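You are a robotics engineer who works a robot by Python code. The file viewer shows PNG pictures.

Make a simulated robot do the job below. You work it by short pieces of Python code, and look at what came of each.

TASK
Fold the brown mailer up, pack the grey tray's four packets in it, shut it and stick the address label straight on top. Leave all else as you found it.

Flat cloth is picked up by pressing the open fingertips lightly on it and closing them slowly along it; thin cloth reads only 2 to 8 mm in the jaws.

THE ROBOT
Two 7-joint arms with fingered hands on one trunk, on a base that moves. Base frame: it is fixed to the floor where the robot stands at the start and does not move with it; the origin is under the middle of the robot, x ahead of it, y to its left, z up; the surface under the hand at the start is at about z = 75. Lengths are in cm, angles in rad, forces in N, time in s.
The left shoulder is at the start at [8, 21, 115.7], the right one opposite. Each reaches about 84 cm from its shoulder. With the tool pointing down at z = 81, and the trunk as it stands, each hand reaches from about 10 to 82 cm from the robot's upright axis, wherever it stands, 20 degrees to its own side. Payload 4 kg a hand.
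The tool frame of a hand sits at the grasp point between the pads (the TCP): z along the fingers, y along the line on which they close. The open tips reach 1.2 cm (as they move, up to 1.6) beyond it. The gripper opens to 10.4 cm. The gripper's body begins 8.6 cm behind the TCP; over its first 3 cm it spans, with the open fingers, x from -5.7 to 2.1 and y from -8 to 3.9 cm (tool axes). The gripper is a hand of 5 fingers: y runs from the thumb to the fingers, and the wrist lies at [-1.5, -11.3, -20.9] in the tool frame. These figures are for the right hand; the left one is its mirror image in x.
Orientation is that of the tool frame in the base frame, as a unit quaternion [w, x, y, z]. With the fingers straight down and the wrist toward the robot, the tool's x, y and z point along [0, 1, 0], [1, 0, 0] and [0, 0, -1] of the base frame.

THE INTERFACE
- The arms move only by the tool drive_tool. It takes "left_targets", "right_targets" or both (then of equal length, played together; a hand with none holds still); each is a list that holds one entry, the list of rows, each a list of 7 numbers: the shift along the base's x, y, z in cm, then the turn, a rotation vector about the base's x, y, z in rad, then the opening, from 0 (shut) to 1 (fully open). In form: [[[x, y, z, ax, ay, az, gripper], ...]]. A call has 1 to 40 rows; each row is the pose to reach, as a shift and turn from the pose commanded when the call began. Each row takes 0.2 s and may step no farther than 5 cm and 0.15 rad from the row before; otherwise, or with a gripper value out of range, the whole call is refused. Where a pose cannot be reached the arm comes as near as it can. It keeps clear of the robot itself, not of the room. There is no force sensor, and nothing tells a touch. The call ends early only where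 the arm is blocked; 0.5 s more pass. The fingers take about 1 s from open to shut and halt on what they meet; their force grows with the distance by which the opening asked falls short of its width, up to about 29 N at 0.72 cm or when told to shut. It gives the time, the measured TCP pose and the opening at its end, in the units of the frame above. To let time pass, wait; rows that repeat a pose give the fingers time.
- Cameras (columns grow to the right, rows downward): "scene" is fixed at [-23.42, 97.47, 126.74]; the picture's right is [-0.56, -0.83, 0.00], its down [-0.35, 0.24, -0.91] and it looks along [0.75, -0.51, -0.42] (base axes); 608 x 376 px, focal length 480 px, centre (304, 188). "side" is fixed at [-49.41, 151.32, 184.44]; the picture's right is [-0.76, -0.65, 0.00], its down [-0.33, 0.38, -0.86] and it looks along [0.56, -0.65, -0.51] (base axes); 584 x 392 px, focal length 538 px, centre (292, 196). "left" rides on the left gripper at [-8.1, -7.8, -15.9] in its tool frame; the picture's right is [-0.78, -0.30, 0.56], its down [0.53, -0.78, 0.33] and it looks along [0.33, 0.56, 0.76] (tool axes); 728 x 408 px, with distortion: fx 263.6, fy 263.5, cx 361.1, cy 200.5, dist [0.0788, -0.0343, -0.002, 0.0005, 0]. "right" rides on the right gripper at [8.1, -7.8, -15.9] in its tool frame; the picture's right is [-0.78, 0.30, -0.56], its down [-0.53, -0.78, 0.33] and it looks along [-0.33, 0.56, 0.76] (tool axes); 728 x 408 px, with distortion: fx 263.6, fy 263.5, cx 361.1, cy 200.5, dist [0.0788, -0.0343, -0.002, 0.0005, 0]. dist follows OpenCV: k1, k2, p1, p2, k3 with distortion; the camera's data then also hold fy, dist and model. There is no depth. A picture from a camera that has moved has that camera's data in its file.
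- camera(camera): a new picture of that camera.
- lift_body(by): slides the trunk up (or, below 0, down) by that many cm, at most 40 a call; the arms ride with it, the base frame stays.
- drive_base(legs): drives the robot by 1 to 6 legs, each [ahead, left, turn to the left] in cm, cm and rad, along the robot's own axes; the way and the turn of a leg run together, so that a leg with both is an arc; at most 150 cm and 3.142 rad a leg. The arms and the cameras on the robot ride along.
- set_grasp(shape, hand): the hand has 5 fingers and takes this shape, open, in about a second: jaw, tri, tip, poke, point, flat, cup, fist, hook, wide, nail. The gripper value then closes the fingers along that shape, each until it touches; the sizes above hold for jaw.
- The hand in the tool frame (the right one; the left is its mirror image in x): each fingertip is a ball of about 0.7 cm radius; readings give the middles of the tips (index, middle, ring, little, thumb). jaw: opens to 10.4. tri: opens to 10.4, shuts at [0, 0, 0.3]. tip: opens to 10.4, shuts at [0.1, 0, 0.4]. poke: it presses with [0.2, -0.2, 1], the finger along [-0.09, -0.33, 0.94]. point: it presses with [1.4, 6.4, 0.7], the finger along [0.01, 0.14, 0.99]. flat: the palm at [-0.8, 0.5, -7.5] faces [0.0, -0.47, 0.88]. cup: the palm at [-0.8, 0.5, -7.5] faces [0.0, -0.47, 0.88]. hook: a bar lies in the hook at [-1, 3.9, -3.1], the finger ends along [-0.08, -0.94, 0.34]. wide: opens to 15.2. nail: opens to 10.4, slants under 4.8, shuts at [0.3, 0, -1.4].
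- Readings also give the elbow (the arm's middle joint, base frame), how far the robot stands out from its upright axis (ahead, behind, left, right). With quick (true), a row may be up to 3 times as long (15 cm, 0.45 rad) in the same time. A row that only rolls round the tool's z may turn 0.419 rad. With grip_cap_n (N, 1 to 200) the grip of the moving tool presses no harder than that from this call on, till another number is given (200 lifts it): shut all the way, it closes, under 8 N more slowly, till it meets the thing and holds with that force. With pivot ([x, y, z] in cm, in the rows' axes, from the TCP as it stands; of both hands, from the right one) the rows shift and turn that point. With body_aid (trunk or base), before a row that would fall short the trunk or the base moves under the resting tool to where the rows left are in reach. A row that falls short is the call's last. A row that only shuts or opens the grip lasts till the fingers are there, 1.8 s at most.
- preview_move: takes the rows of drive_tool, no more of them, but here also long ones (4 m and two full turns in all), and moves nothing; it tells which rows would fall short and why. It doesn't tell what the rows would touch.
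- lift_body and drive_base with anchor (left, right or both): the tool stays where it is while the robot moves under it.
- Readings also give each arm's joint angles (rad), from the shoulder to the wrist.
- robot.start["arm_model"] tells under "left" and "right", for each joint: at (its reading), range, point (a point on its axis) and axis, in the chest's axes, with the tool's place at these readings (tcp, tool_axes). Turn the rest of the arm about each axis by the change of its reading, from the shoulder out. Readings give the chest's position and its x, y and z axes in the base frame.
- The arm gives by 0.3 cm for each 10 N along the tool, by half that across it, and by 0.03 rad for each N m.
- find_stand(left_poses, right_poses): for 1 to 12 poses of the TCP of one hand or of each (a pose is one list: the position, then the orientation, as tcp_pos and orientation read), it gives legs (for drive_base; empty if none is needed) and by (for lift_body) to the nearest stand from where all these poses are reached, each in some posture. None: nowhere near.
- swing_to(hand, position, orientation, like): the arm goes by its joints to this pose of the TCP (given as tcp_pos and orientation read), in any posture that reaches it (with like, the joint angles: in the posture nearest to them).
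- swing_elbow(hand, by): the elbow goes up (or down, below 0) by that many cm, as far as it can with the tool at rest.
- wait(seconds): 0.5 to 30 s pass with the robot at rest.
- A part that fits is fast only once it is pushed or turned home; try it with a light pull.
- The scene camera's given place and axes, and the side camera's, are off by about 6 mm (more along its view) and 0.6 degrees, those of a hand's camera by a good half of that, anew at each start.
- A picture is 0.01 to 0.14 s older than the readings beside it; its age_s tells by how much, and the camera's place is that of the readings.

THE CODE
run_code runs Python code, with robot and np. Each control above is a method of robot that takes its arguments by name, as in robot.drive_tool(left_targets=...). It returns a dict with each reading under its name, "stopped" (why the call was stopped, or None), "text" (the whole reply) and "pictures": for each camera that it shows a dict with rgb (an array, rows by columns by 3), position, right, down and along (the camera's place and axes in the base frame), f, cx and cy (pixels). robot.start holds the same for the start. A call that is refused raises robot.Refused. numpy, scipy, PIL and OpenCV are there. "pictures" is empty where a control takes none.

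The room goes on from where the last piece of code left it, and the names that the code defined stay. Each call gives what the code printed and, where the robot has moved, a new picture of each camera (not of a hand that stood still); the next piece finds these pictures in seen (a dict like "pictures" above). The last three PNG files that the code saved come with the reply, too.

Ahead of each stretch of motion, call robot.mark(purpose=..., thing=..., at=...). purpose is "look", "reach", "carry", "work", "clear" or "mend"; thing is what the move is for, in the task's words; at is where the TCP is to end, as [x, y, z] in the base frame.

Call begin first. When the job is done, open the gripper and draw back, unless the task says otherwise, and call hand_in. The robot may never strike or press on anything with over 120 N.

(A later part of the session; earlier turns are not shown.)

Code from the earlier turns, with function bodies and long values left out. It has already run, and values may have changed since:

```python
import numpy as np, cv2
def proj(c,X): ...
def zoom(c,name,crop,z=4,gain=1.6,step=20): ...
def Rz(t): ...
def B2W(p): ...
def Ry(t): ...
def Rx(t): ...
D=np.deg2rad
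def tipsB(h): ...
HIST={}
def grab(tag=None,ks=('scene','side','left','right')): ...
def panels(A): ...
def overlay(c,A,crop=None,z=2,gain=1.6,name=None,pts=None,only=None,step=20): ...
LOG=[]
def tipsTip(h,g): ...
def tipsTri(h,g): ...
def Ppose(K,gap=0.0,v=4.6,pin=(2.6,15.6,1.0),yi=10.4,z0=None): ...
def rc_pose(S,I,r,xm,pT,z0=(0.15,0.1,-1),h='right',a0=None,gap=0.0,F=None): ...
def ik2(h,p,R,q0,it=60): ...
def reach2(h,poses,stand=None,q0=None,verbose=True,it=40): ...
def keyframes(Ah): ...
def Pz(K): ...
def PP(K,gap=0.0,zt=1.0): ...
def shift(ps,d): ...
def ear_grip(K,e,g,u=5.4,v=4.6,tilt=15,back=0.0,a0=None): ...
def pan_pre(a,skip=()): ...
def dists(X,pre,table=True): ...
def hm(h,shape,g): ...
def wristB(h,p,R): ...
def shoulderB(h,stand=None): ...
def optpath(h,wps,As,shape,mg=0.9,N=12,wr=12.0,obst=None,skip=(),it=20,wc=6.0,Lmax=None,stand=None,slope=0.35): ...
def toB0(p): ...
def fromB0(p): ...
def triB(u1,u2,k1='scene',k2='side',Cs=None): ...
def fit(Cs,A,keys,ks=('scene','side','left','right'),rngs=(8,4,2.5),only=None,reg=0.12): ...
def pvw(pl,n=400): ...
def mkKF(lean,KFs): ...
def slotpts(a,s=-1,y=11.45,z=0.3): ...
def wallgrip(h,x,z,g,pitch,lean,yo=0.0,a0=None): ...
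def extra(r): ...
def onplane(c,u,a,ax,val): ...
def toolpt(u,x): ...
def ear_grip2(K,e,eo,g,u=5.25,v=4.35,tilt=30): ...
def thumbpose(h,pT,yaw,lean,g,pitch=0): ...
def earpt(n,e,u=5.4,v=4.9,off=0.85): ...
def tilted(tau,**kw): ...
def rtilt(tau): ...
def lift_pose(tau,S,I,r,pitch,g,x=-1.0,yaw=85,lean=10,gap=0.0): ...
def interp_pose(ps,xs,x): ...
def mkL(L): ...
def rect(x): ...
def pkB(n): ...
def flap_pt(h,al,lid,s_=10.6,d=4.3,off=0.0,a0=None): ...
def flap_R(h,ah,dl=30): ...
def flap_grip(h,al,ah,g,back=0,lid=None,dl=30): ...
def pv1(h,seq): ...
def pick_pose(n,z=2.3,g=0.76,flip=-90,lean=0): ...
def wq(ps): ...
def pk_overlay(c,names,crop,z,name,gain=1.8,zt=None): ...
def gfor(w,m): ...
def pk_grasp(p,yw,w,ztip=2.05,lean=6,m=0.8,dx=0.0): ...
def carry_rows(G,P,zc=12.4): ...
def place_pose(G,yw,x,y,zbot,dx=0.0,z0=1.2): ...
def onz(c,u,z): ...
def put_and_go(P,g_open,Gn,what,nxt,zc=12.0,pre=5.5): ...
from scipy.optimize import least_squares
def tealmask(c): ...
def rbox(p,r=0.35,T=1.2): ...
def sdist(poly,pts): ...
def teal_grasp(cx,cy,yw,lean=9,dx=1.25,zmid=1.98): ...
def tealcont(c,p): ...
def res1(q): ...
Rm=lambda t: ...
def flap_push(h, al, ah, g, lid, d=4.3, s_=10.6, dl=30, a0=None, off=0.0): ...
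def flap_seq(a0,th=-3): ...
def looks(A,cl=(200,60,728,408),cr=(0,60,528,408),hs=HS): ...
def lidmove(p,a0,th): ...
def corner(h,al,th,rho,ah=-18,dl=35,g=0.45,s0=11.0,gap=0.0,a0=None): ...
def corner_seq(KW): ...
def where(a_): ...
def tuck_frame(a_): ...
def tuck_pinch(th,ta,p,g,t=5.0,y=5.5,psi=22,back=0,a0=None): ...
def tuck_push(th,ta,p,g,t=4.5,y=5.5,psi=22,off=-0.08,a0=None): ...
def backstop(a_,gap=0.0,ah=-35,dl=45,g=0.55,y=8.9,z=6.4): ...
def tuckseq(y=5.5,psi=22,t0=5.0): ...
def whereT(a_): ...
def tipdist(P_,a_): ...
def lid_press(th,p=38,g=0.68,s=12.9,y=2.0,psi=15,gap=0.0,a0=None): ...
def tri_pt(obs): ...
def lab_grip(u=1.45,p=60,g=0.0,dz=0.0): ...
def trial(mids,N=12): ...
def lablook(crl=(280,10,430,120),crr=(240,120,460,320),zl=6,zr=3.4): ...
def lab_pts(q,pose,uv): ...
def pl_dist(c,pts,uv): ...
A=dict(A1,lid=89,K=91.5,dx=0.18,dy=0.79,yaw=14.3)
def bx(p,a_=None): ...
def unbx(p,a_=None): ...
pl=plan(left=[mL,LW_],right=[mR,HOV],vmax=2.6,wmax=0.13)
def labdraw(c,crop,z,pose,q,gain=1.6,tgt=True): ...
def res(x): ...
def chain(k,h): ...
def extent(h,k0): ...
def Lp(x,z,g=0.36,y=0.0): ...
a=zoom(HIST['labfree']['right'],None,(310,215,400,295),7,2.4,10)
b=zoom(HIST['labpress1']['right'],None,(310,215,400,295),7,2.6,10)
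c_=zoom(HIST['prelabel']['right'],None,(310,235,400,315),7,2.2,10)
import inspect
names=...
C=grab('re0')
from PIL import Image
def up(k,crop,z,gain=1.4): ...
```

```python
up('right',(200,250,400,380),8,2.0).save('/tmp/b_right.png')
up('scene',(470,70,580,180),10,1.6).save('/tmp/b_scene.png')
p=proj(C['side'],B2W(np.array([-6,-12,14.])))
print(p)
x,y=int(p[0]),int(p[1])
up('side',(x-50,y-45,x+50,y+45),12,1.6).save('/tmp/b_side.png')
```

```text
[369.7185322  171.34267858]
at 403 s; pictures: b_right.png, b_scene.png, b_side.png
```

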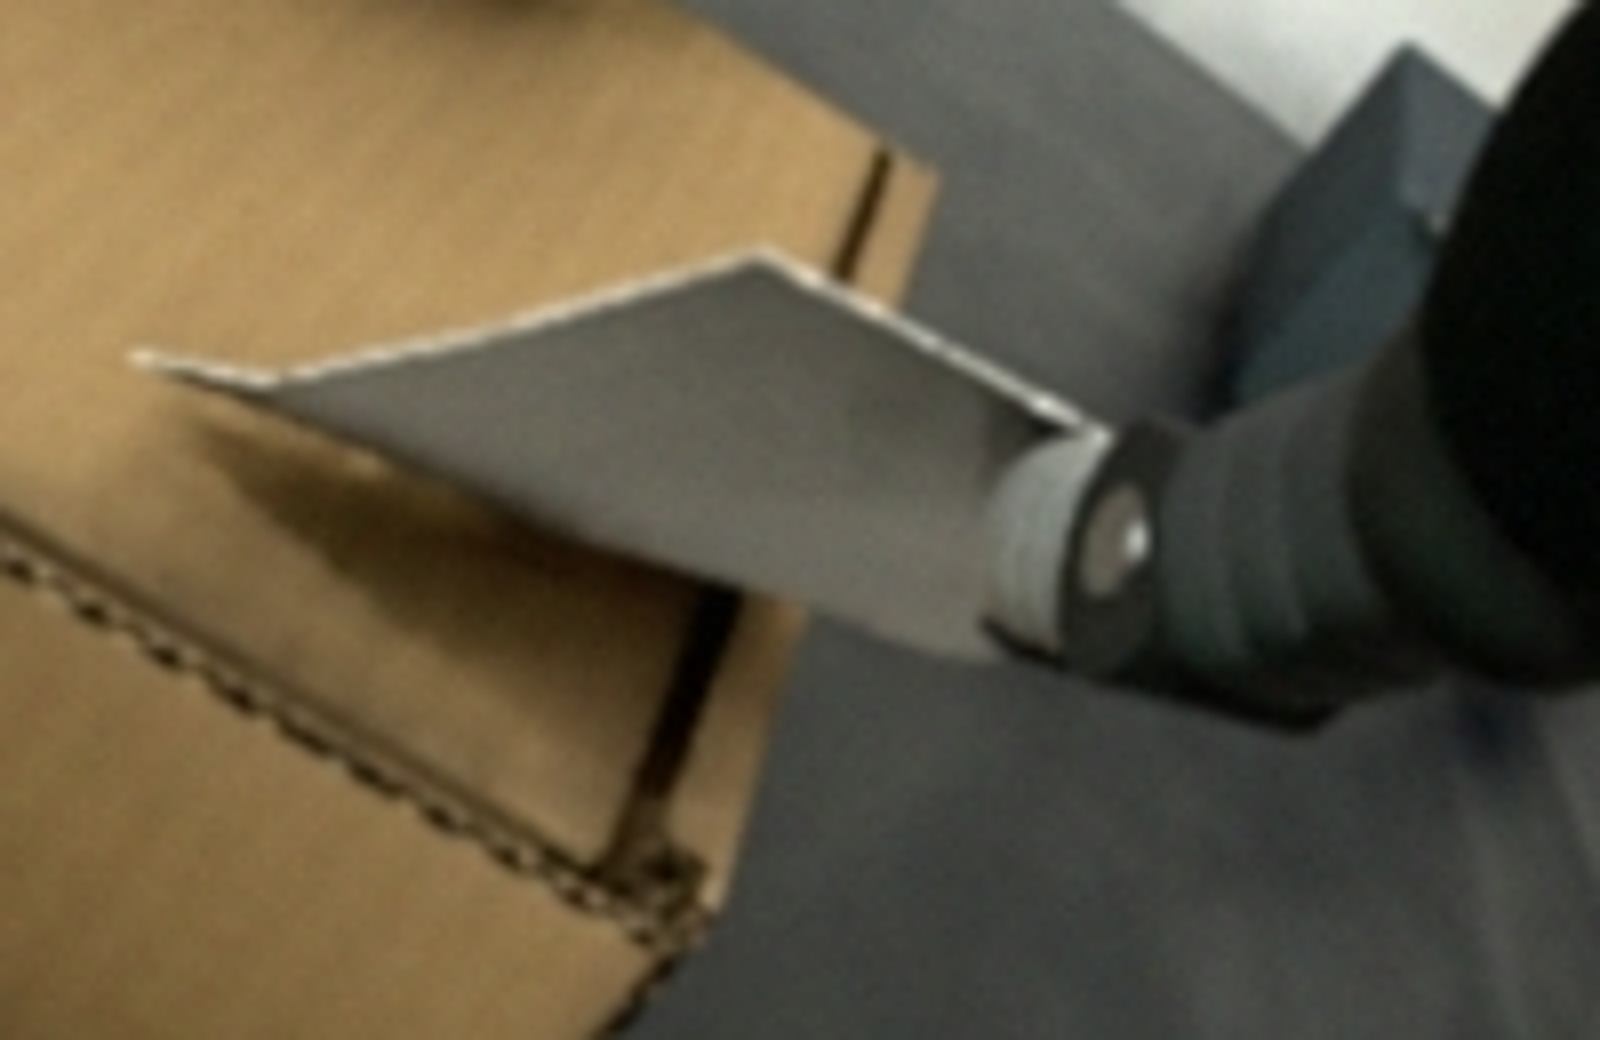

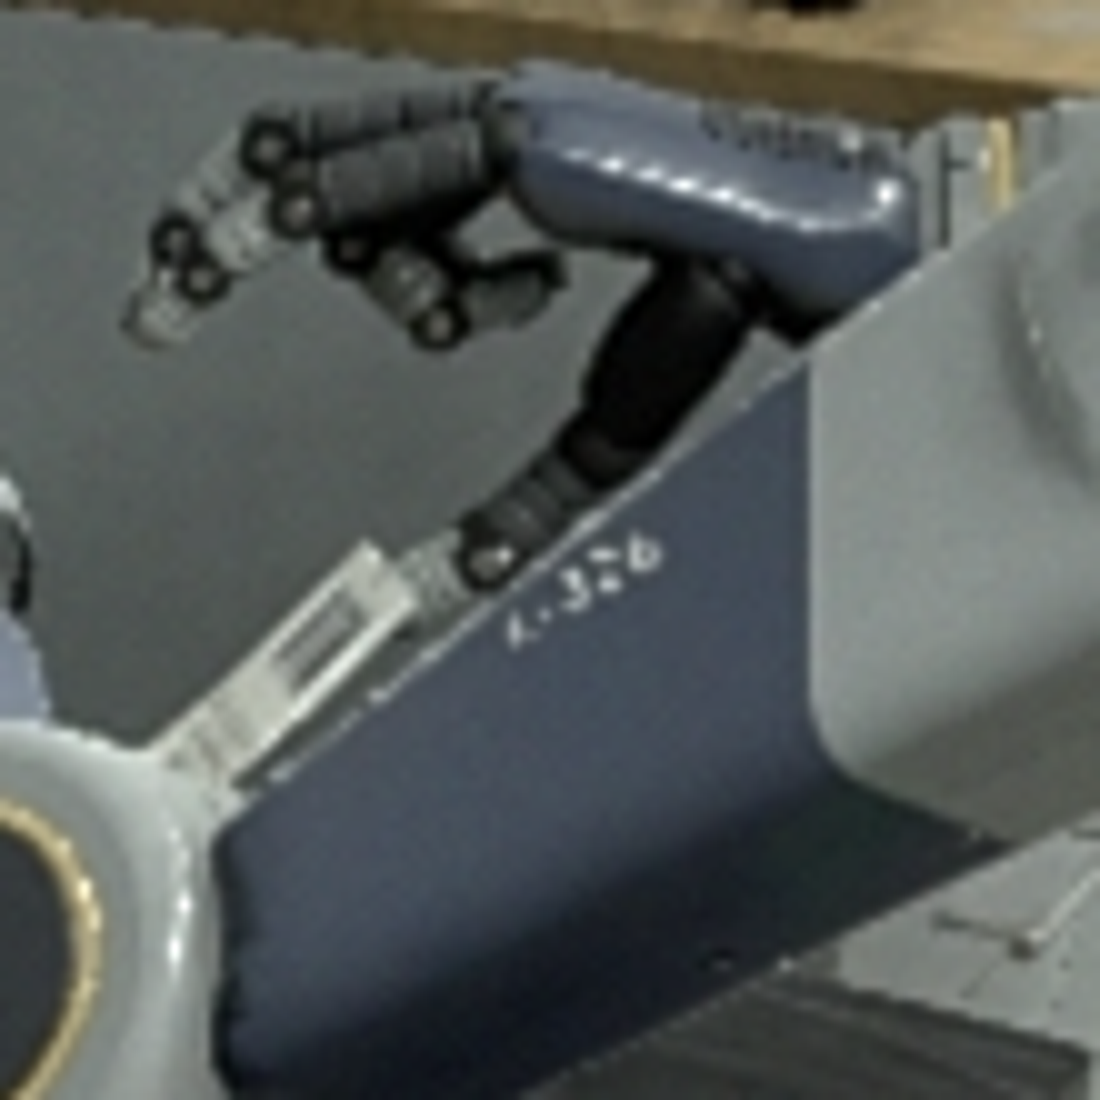

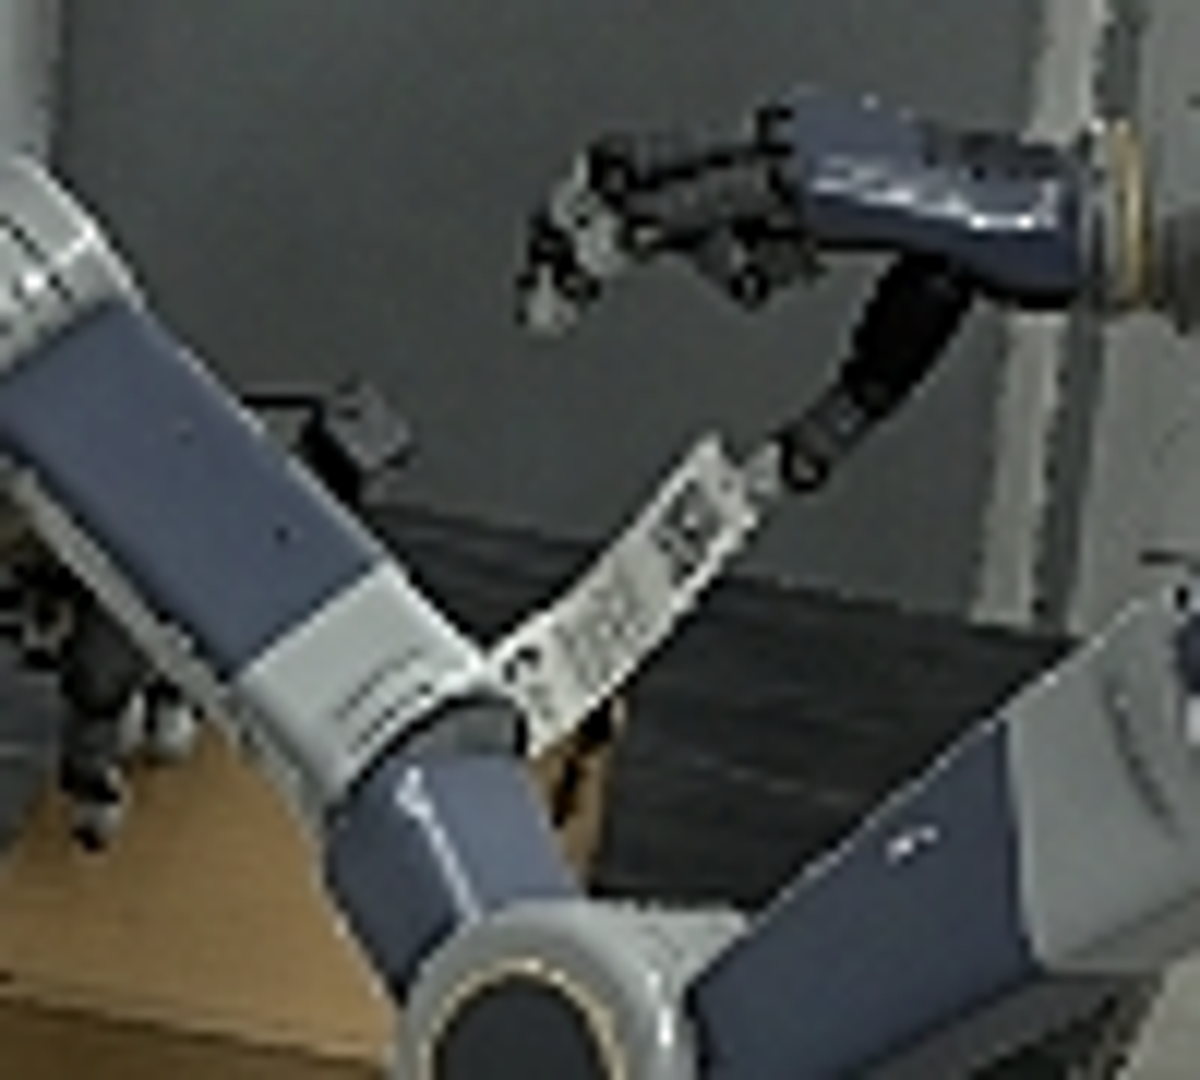

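```python
A0=dict(A)
best=None
for dx,dy,yw in [(-1.0,0.3,14.3),(-1.0,0.3,18),(-1.0,0.3,11),(-1.5,0,16)]:
    A1=dict(A0); A1.update(dx=dx,dy=dy,yaw=yw)
    A1=fit(C,A1,['dx','dy','yaw'],rngs=(7,4,2),only=['SL','SR','floor','K','rL','rR','lid'])
A1=fit(C,A1,['dx','dy','yaw'],rngs=(4,2),only=['SL','SR','floor','K','rL','rR','lid'])
Image.fromarray(overlay(C['left'],A1,(250,0,728,408),3,1.5)).save('/tmp/o_left.png')
Image.fromarray(overlay(C['right'],A1,(0,120,420,408),4,1.6)).save('/tmp/o_right.png')
for k,(pp,M) in panels(A1).items():
    if k in('lid','floor','F'): print(k,np.round([unbx(p,A1) for p in pp],2).tolist())
```

```text
{'dx': -1.17, 'dy': -0.21, 'yaw': 13.76} {'scene': (108, 0.48), 'side': (96, 0.37), 'left': (25, 0.75), 'right': (78, 1.13)}
{'dx': -1.17, 'dy': -0.21, 'yaw': 13.77} {'scene': (109, 0.49), 'side': (96, 0.37), 'left': (25, 0.72), 'right': (81, 1.04)}
{'dx': -1.19, 'dy': -0.21, 'yaw': 13.85} {'scene': (109, 0.51), 'side': (95, 0.4), 'left': (21, 0.59), 'right': (83, 0.99)}
{'dx': -1.19, 'dy': -0.21, 'yaw': 13.78} {'scene': (108, 0.5), 'side': (95, 0.37), 'left': (24, 0.74), 'right': (82, 1.0)}
{'dx': -1.2, 'dy': -0.22, 'yaw': 13.73} {'scene': (108, 0.5), 'side': (95, 0.37), 'left': (24, 0.69), 'right': (79, 1.0)}
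floor [[-7.65, -12.15, 0.3], [7.7, -12.15, 0.3], [7.7, 12.15, 0.3], [-7.65, 12.15, 0.3]]
F [[-7.5, -11.9, 0.16], [-8.18, -11.9, 7.88], [-8.18, -1.05, 7.88], [-8.12, -0.75, 7.19], [-8.09, -0.0, 6.89], [-8.12, 0.75, 7.19], [-8.18, 1.05, 7.88], [-8.18, 11.9, 7.88], [-7.5, 11.9, 0.16]]
lid [[7.49, -11.1, 8.0], [-7.36, -11.1, 7.87], [-7.36, 11.1, 7.87], [7.49, 11.1, 8.0]]
at 403 s; pictures: o_left.png, o_right.png
```

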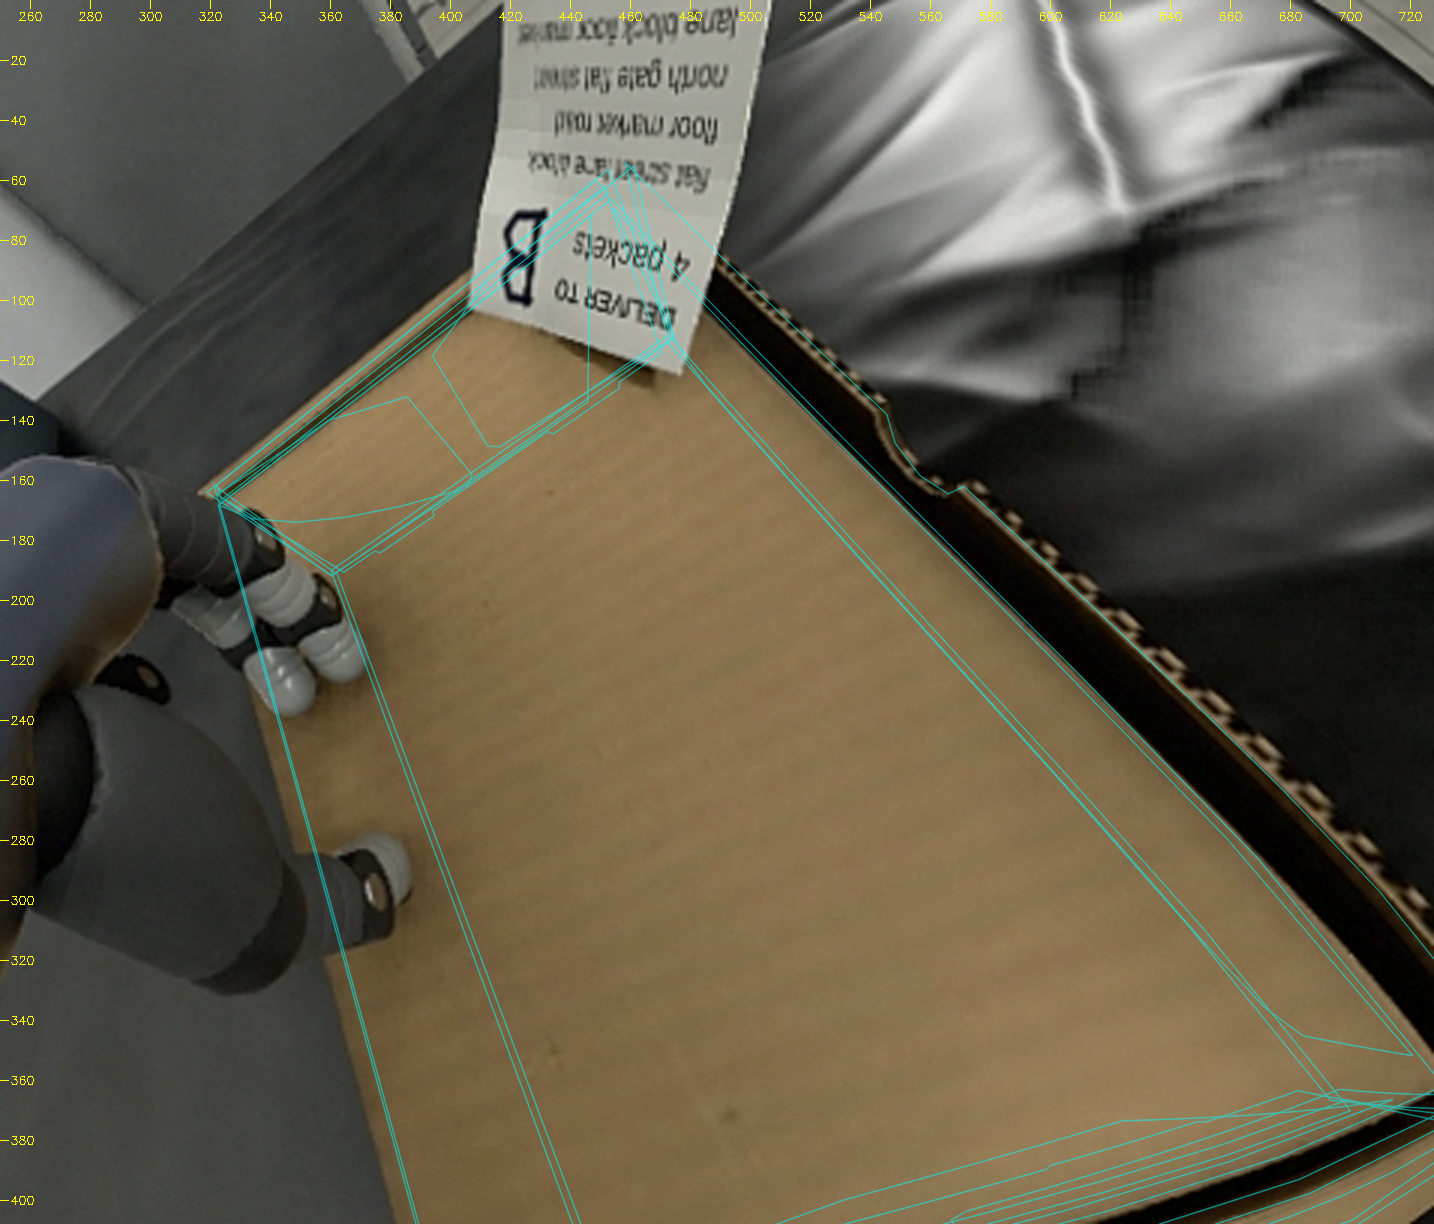

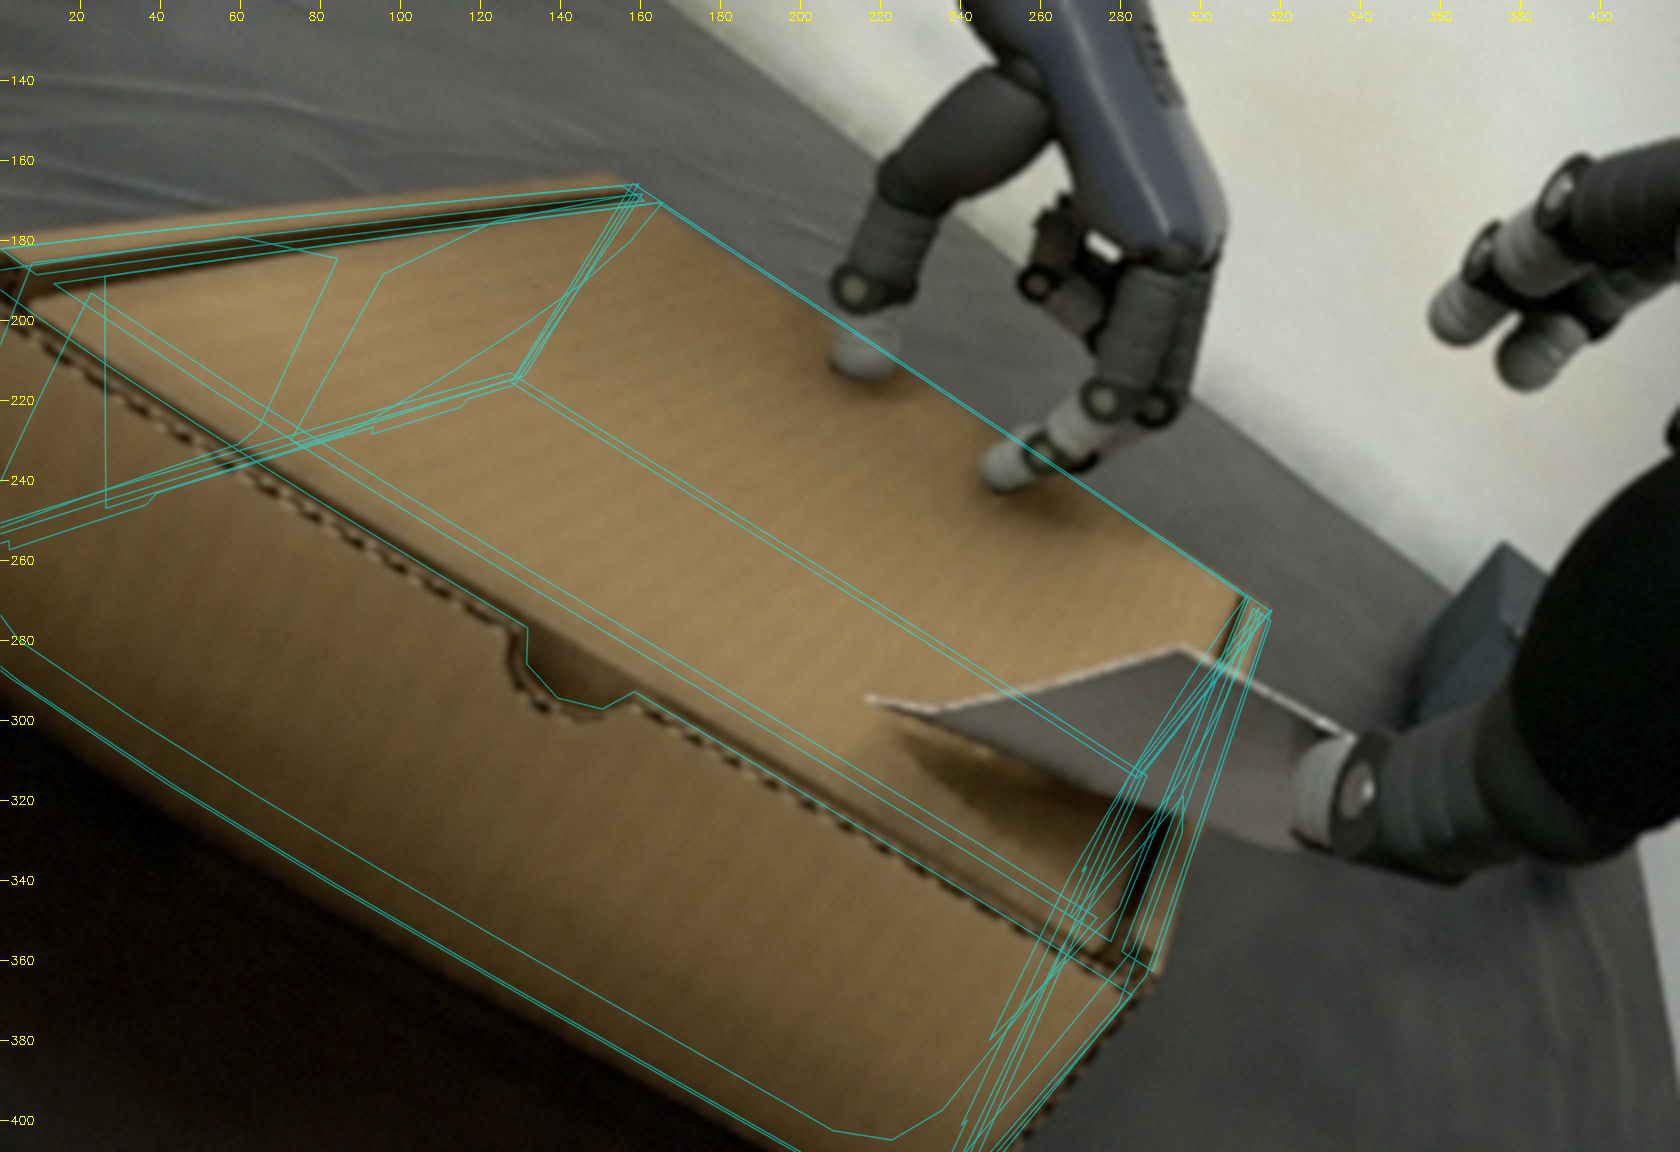

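```python
A=A1
from scipy.spatial.transform import Rotation as Rot
LL,LWd=11.6,7.7
NS=8; sl=LL/NS
def lab2(q,uv):
    # q: origin(3) = middle of the near edge in B, yaw, pitch(down +), roll, NS-1 hinge angles (down +)
    o=q[:3]; Rb=Rz(D(q[3]))@Ry(D(q[4]))@Rx(D(q[5])); cum=np.r_[0,np.cumsum(q[6:6+NS-1])]
    dirs=np.array([Ry(D(a))@[1,0,0] for a in cum]); nodes=np.vstack([[0,0,0],np.cumsum(dirs*sl,0)])
    uv=np.array(uv,float); i=np.clip((uv[:,0]/sl).astype(int),0,NS-1)
    X=nodes[i]+dirs[i]*(uv[:,0]-i*sl)[:,None]; X[:,1]=uv[:,1]
    return o+X@Rb.T
UU=np.linspace(0,LL,17); VV=np.linspace(-LWd/2,LWd/2,7)
EDG={'L':[(u,LWd/2) for u in UU],'R':[(u,-LWd/2) for u in UU],'N':[(0,v) for v in VV],'F':[(LL,v) for v in VV]}
COR={'NL':(0,LWd/2),'NR':(0,-LWd/2),'FL':(LL,LWd/2),'FR':(LL,-LWd/2)}
def labfit(Cs,obs,q0,wt={'left':1,'right':1,'scene':0.35,'side':0.35},reg=0.15):
    def f(q):
        r=[]
        for k,nm,uv in obs:
            if nm in COR: r+=list((proj(Cs[k],B2W(lab2(q,[COR[nm]])))[0]-uv)*wt[k])
            else: r.append(pl_dist(Cs[k],lab2(q,EDG[nm]),np.array(uv))*wt[k])
        return np.r_[r,reg*np.diff(q[6:]),0.02*q[6:]]
    s=least_squares(f,q0); return s.x,f(s.x)
def labdraw2(c,q,crop,z,gain=1.6,tgt=False,tips=None):
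    im=overlay(c,A,crop,z,gain,only=['lid'])
    f=lambda P_:np.round((proj(c,B2W(P_))-crop[:2])*z).astype(np.int32)
    if q is not None:
        for e in EDG.values(): cv2.polylines(im,[f(lab2(q,e))],False,(255,255,0),1,cv2.LINE_AA)
    if tgt:
        cs=np.array([bx([x,y,8.25]) for x,y in((-5.8,3.85),(5.8,3.85),(5.8,-3.85),(-5.8,-3.85))])
        cv2.polylines(im,[f(np.vstack([np.linspace(a,b,6) for a,b in zip(cs,np.roll(cs,-1,0))]))],True,(255,60,60),1,cv2.LINE_AA)
    if tips is not None:
        for t in tips:
            d=np.linalg.norm(B2W(t)-c['position']); cv2.circle(im,tuple(int(v) for v in f(np.array([t]))[0]),int(0.7/d*c['f']*z),(0,255,0),1,cv2.LINE_AA)
    return im
obs=[('left','FR',(407.3,102.7)),('left','FL',(477.3,125)),('left','R',(415.7,46.7)),('left','R',(417.7,0)),('left','L',(490.7,83.3)),('left','L',(498.3,56.7)),('left','L',(507.3,0)),
('right','FL',(216.3,294.4)),('right','NL',(295,281.9)),('right','N',(338.8,304.6)),('right','N',(316.3,293.1)),('right','L',(233.8,297.8)),('right','L',(264.4,290.6)),('right','R',(322,332.5)),
('scene','NR',(507,124)),('scene','NL',(512.2,130.7)),('side','NR',(378.3,162.2)),('side','NL',(382.3,168.9)),('side','FL',(363.6,188.9))]
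th=tipsB('right')[4]; print(th)
q0=np.r_[th+[0,0,1],26,55,0,np.zeros(NS-1)-4]
q,r=labfit(C,obs,q0); print(np.round(q,1)); print(np.round(r,1))
Rb=Rz(D(q[3]))@Ry(D(q[4]))@Rx(D(q[5])); print('thumb in label frame',np.round((th-q[:3])@Rb,2)); print(np.round(lab2(q,list(COR.values())),2))
Image.fromarray(labdraw2(C['right'],q,(200,250,400,380),8,2.0,tips=[th])).save('/tmp/o_right.png')
Image.fromarray(labdraw2(C['left'],q,(380,0,540,140),7,1.3)).save('/tmp/o_left.png')
```

```text
[ -9.64965183 -13.97301547  15.88068253]
[ -9.2 -14.1  16.6  42.9  50.4   9.4   2.1   1.6   0.6  -3.4  -5.2  -4.1
  -3.8]
[ 1.5  0.2 -0.   1.2  1.   0.3  0.2  0.4  1.3  2.5  0.5  0.7  0.6  0.1
  0.2  0.4  0.3  1.5  0.  -0.1  0.1 -0.3  0.  -0.2  0.   0.1 -1.   0.8
 -0.1 -0.2 -0.6 -0.3  0.2  0.   0.   0.   0.  -0.1 -0.1 -0.1 -0.1]
thumb in label frame [ 0.36  0.26 -0.71]
[[-11.43 -10.95  16.98]
 [ -6.97 -17.17  16.17]
 [ -5.8   -5.8    8.31]
 [ -1.34 -12.03   7.51]]
at 403 s; pictures: o_right.png, o_left.png
```

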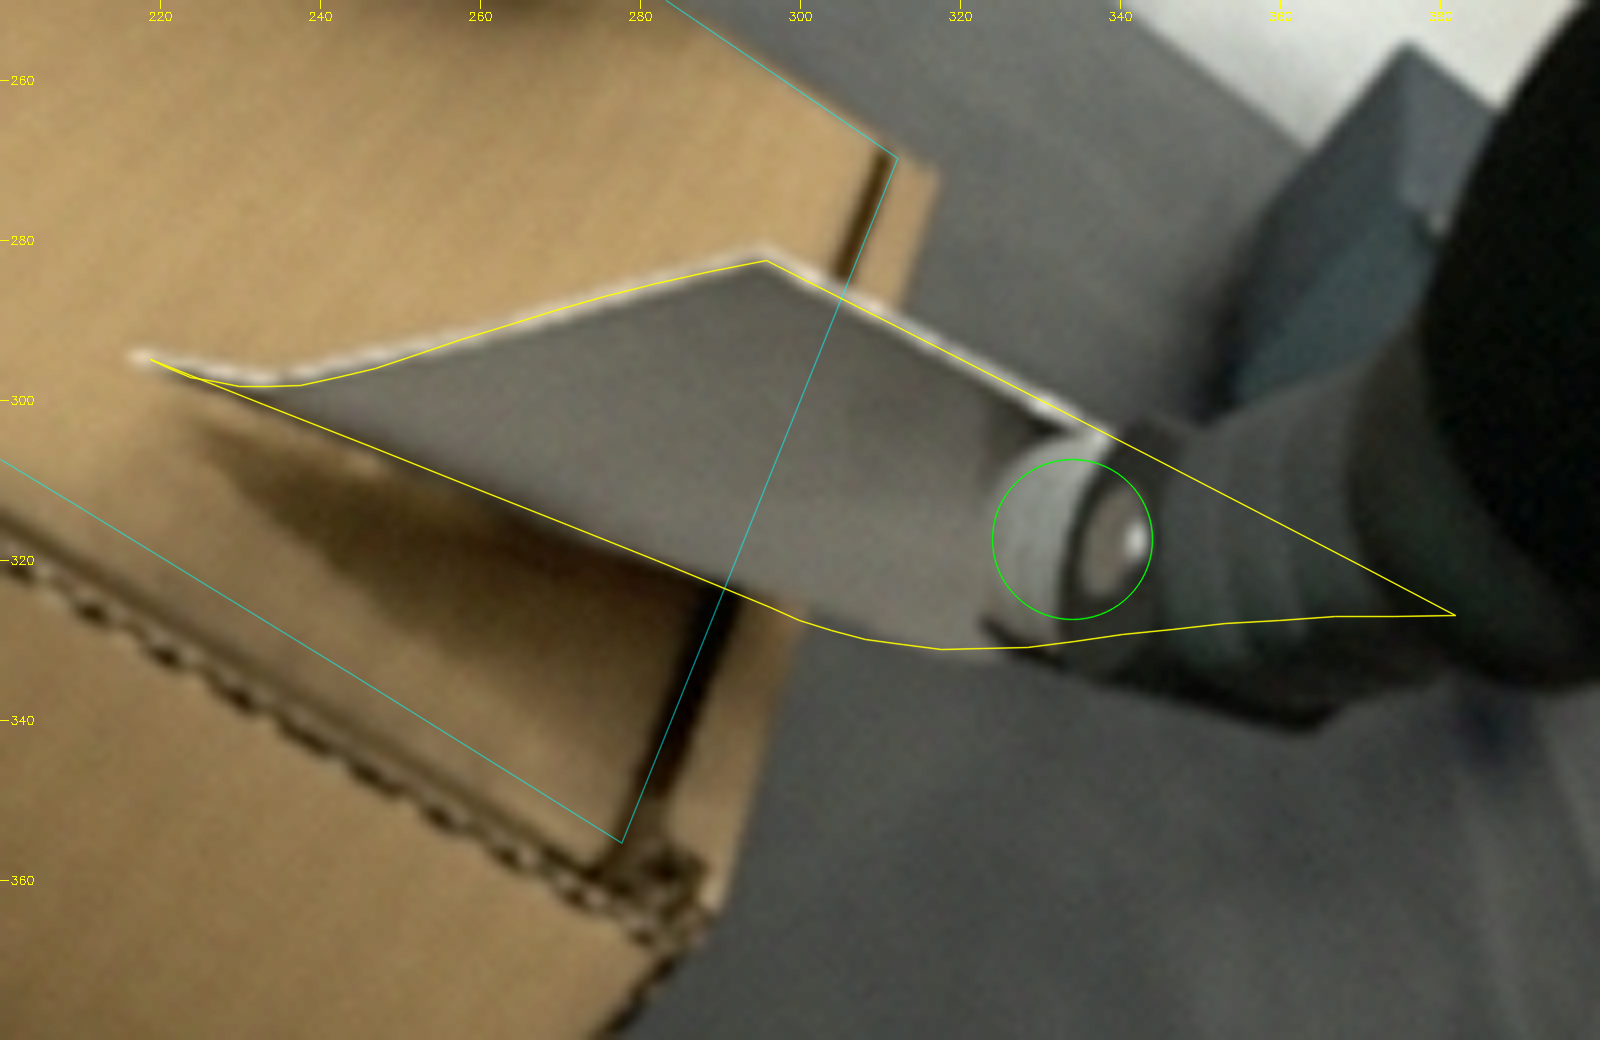

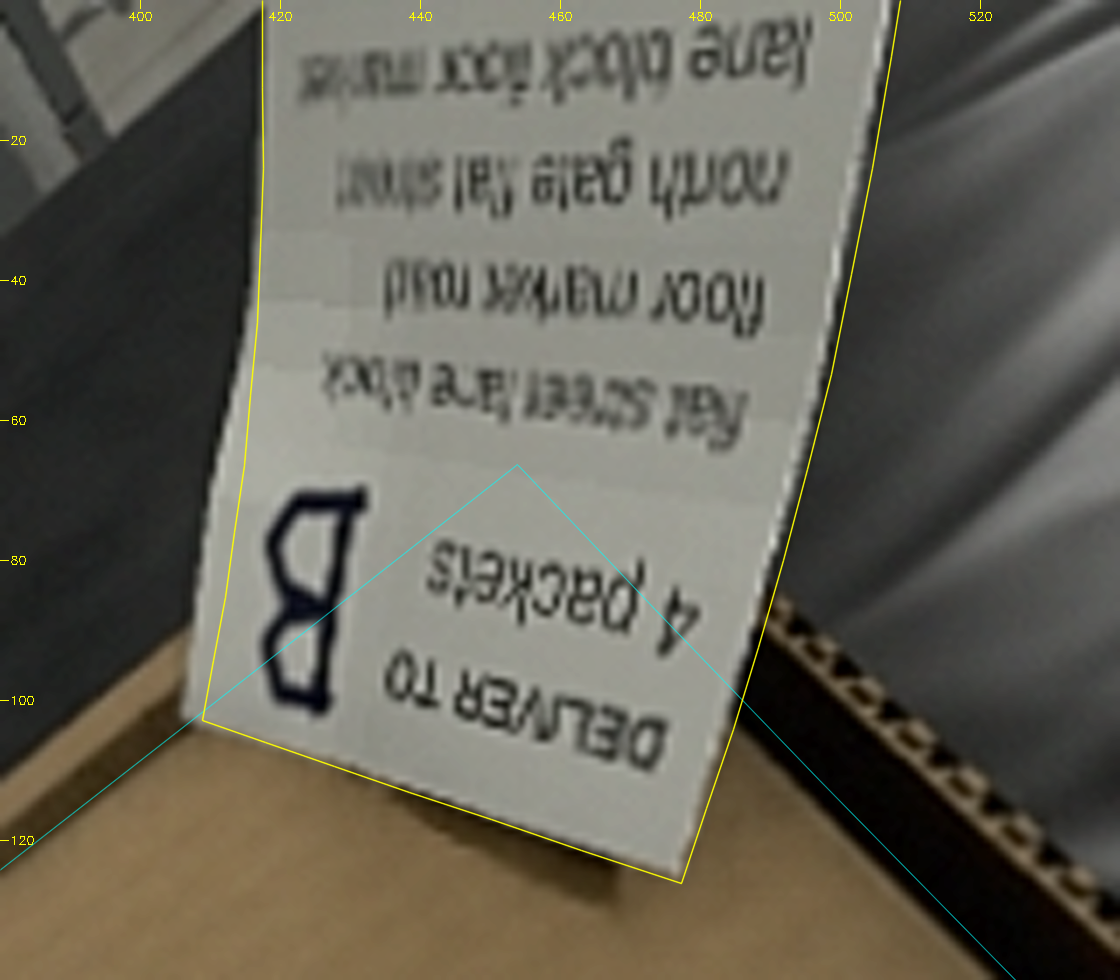

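```python
print(type(pl), pl.keys() if isinstance(pl,dict) else len(pl))
for h in pl:
    for p,R,g in pl[h]:
        tp=np.array(tipsTri('right',g))@R.T+p
        print(h,np.round(unbx(p,A0),2),round(g,3),'pitch',round(np.degrees(np.arctan2(R[2,1],np.hypot(R[0,1],R[1,1]))),1),'thumb',np.round(unbx(tp[4],A0),2),'idx',np.round(unbx(tp[0],A0),2))
print(len(LOG))
```

```text
<class 'dict'> dict_keys(['left', 'right'])
left [ 2.13 13.13 14.83] 0.542 pitch 0.6 thumb [-0.19 15.74 14.57] idx [ 4.57 10.6  14.03]
left [ 2.36 13.07 14.86] 0.526 pitch 1.7 thumb [ 0.24 15.75 14.51] idx [ 4.65 10.49 14.14]
left [ 2.58 13.01 14.88] 0.51 pitch 2.6 thumb [ 0.68 15.73 14.47] idx [ 4.73 10.39 14.24]
left [ 2.8  12.95 14.9 ] 0.495 pitch 3.3 thumb [ 1.12 15.71 14.45] idx [ 4.8  10.3  14.32]
left [ 3.02 12.89 14.93] 0.479 pitch 3.7 thumb [ 1.56 15.67 14.44] idx [ 4.88 10.22 14.4 ]
left [ 3.23 12.76 14.89] 0.463 pitch 4.0 thumb [ 1.98 15.55 14.38] idx [ 4.93 10.08 14.41]
left [ 3.41 12.54 14.78] 0.447 pitch 4.0 thumb [ 2.37 15.33 14.27] idx [ 4.97  9.85 14.33]
left [ 3.57 12.23 14.6 ] 0.431 pitch 3.7 thumb [ 2.74 15.   14.09] idx [ 4.98  9.54 14.17]
left [ 3.71 11.84 14.35] 0.415 pitch 3.3 thumb [ 3.08 14.59 13.87] idx [ 4.98  9.17 13.95]
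left [ 3.85 11.46 14.11] 0.4 pitch 2.6 thumb [ 3.41 14.16 13.65] idx [ 4.99  8.81 13.71]
left [ 3.99 11.08 13.87] 0.384 pitch 1.7 thumb [ 3.73 13.73 13.45] idx [ 5.    8.46 13.47]
left [ 4.13 10.69 13.62] 0.368 pitch 0.6 thumb [ 4.05 13.28 13.26] idx [ 5.02  8.12 13.22]
left [ 4.2 10.5 13.5] 0.36 pitch 0.0 thumb [ 4.2  13.05 13.16] idx [ 5.03  7.95 13.1 ]
right [  8.45 -24.89  18.81] 0.0 pitch 60.0 thumb [  8.41 -24.88  18.02] idx [  9.24 -24.13  19.2 ]
right [  7.56 -22.66  18.95] 0.0 pitch 60.0 thumb [  7.53 -22.66  18.17] idx [  8.35 -21.9   19.35]
right [  6.68 -20.44  19.1 ] 0.0 pitch 60.0 thumb [  6.64 -20.43  18.32] idx [  7.46 -19.66  19.5 ]
right [  5.8  -18.21  19.25] 0.0 pitch 60.0 thumb [  5.76 -18.21  18.46] idx [  6.56 -17.43  19.65]
right [  4.91 -15.98  19.4 ] 0.0 pitch 60.0 thumb [  4.88 -15.98  18.61] idx [  5.67 -15.19  19.79]
right [  4.03 -13.76  19.54] 0.0 pitch 60.0 thumb [  3.99 -13.76  18.76] idx [  4.78 -12.96  19.94]
right [  3.12 -11.54  19.57] 0.0 pitch 60.0 thumb [  3.08 -11.54  18.78] idx [  3.86 -10.74  19.96]
right [ 2.18 -9.35 19.41] 0.0 pitch 60.0 thumb [ 2.14 -9.35 18.63] idx [ 2.91 -8.54 19.81]
right [ 1.21 -7.18 19.13] 0.0 pitch 60.0 thumb [ 1.18 -7.18 18.34] idx [ 1.93 -6.35 19.52]
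right [ 0.25 -5.   18.83] 0.0 pitch 60.0 thumb [ 0.21 -5.   18.05] idx [ 0.96 -4.17 19.23]
right [-0.72 -2.82 18.54] 0.0 pitch 60.0 thumb [-0.76 -2.82 17.75] idx [-0.02 -1.98 18.93]
right [-1.69 -0.65 18.24] 0.0 pitch 60.0 thumb [-1.73 -0.65 17.46] idx [-1.    0.21 18.64]
right [-2.17  0.44 18.1 ] 0.0 pitch 60.0 thumb [-2.21  0.44 17.31] idx [-1.49  1.3  18.49]
121
at 403 s; pictures: none, as the robot has not moved
```

```python
def upc(c,crop,z,gain=1.4):
    im=np.clip(c['rgb'].astype(float)*gain,0,255).astype(np.uint8)
    x0,y0,x1,y1=crop
    return Image.fromarray(im[y0:y1,x0:x1]).resize(((x1-x0)*z,(y1-y0)*z),Image.BICUBIC)
upc(HIST['labpress1']['left'],(300,40,640,340),5,1.3).save('/tmp/h1.png')
upc(HIST['labpress1']['right'],(200,150,460,340),7,1.7).save('/tmp/h2.png')
upc(HIST['prelabel']['right'],(200,120,520,340),6,1.7).save('/tmp/h3.png')
```

```text
at 403 s; pictures: h1.png, h2.png, h3.png
```

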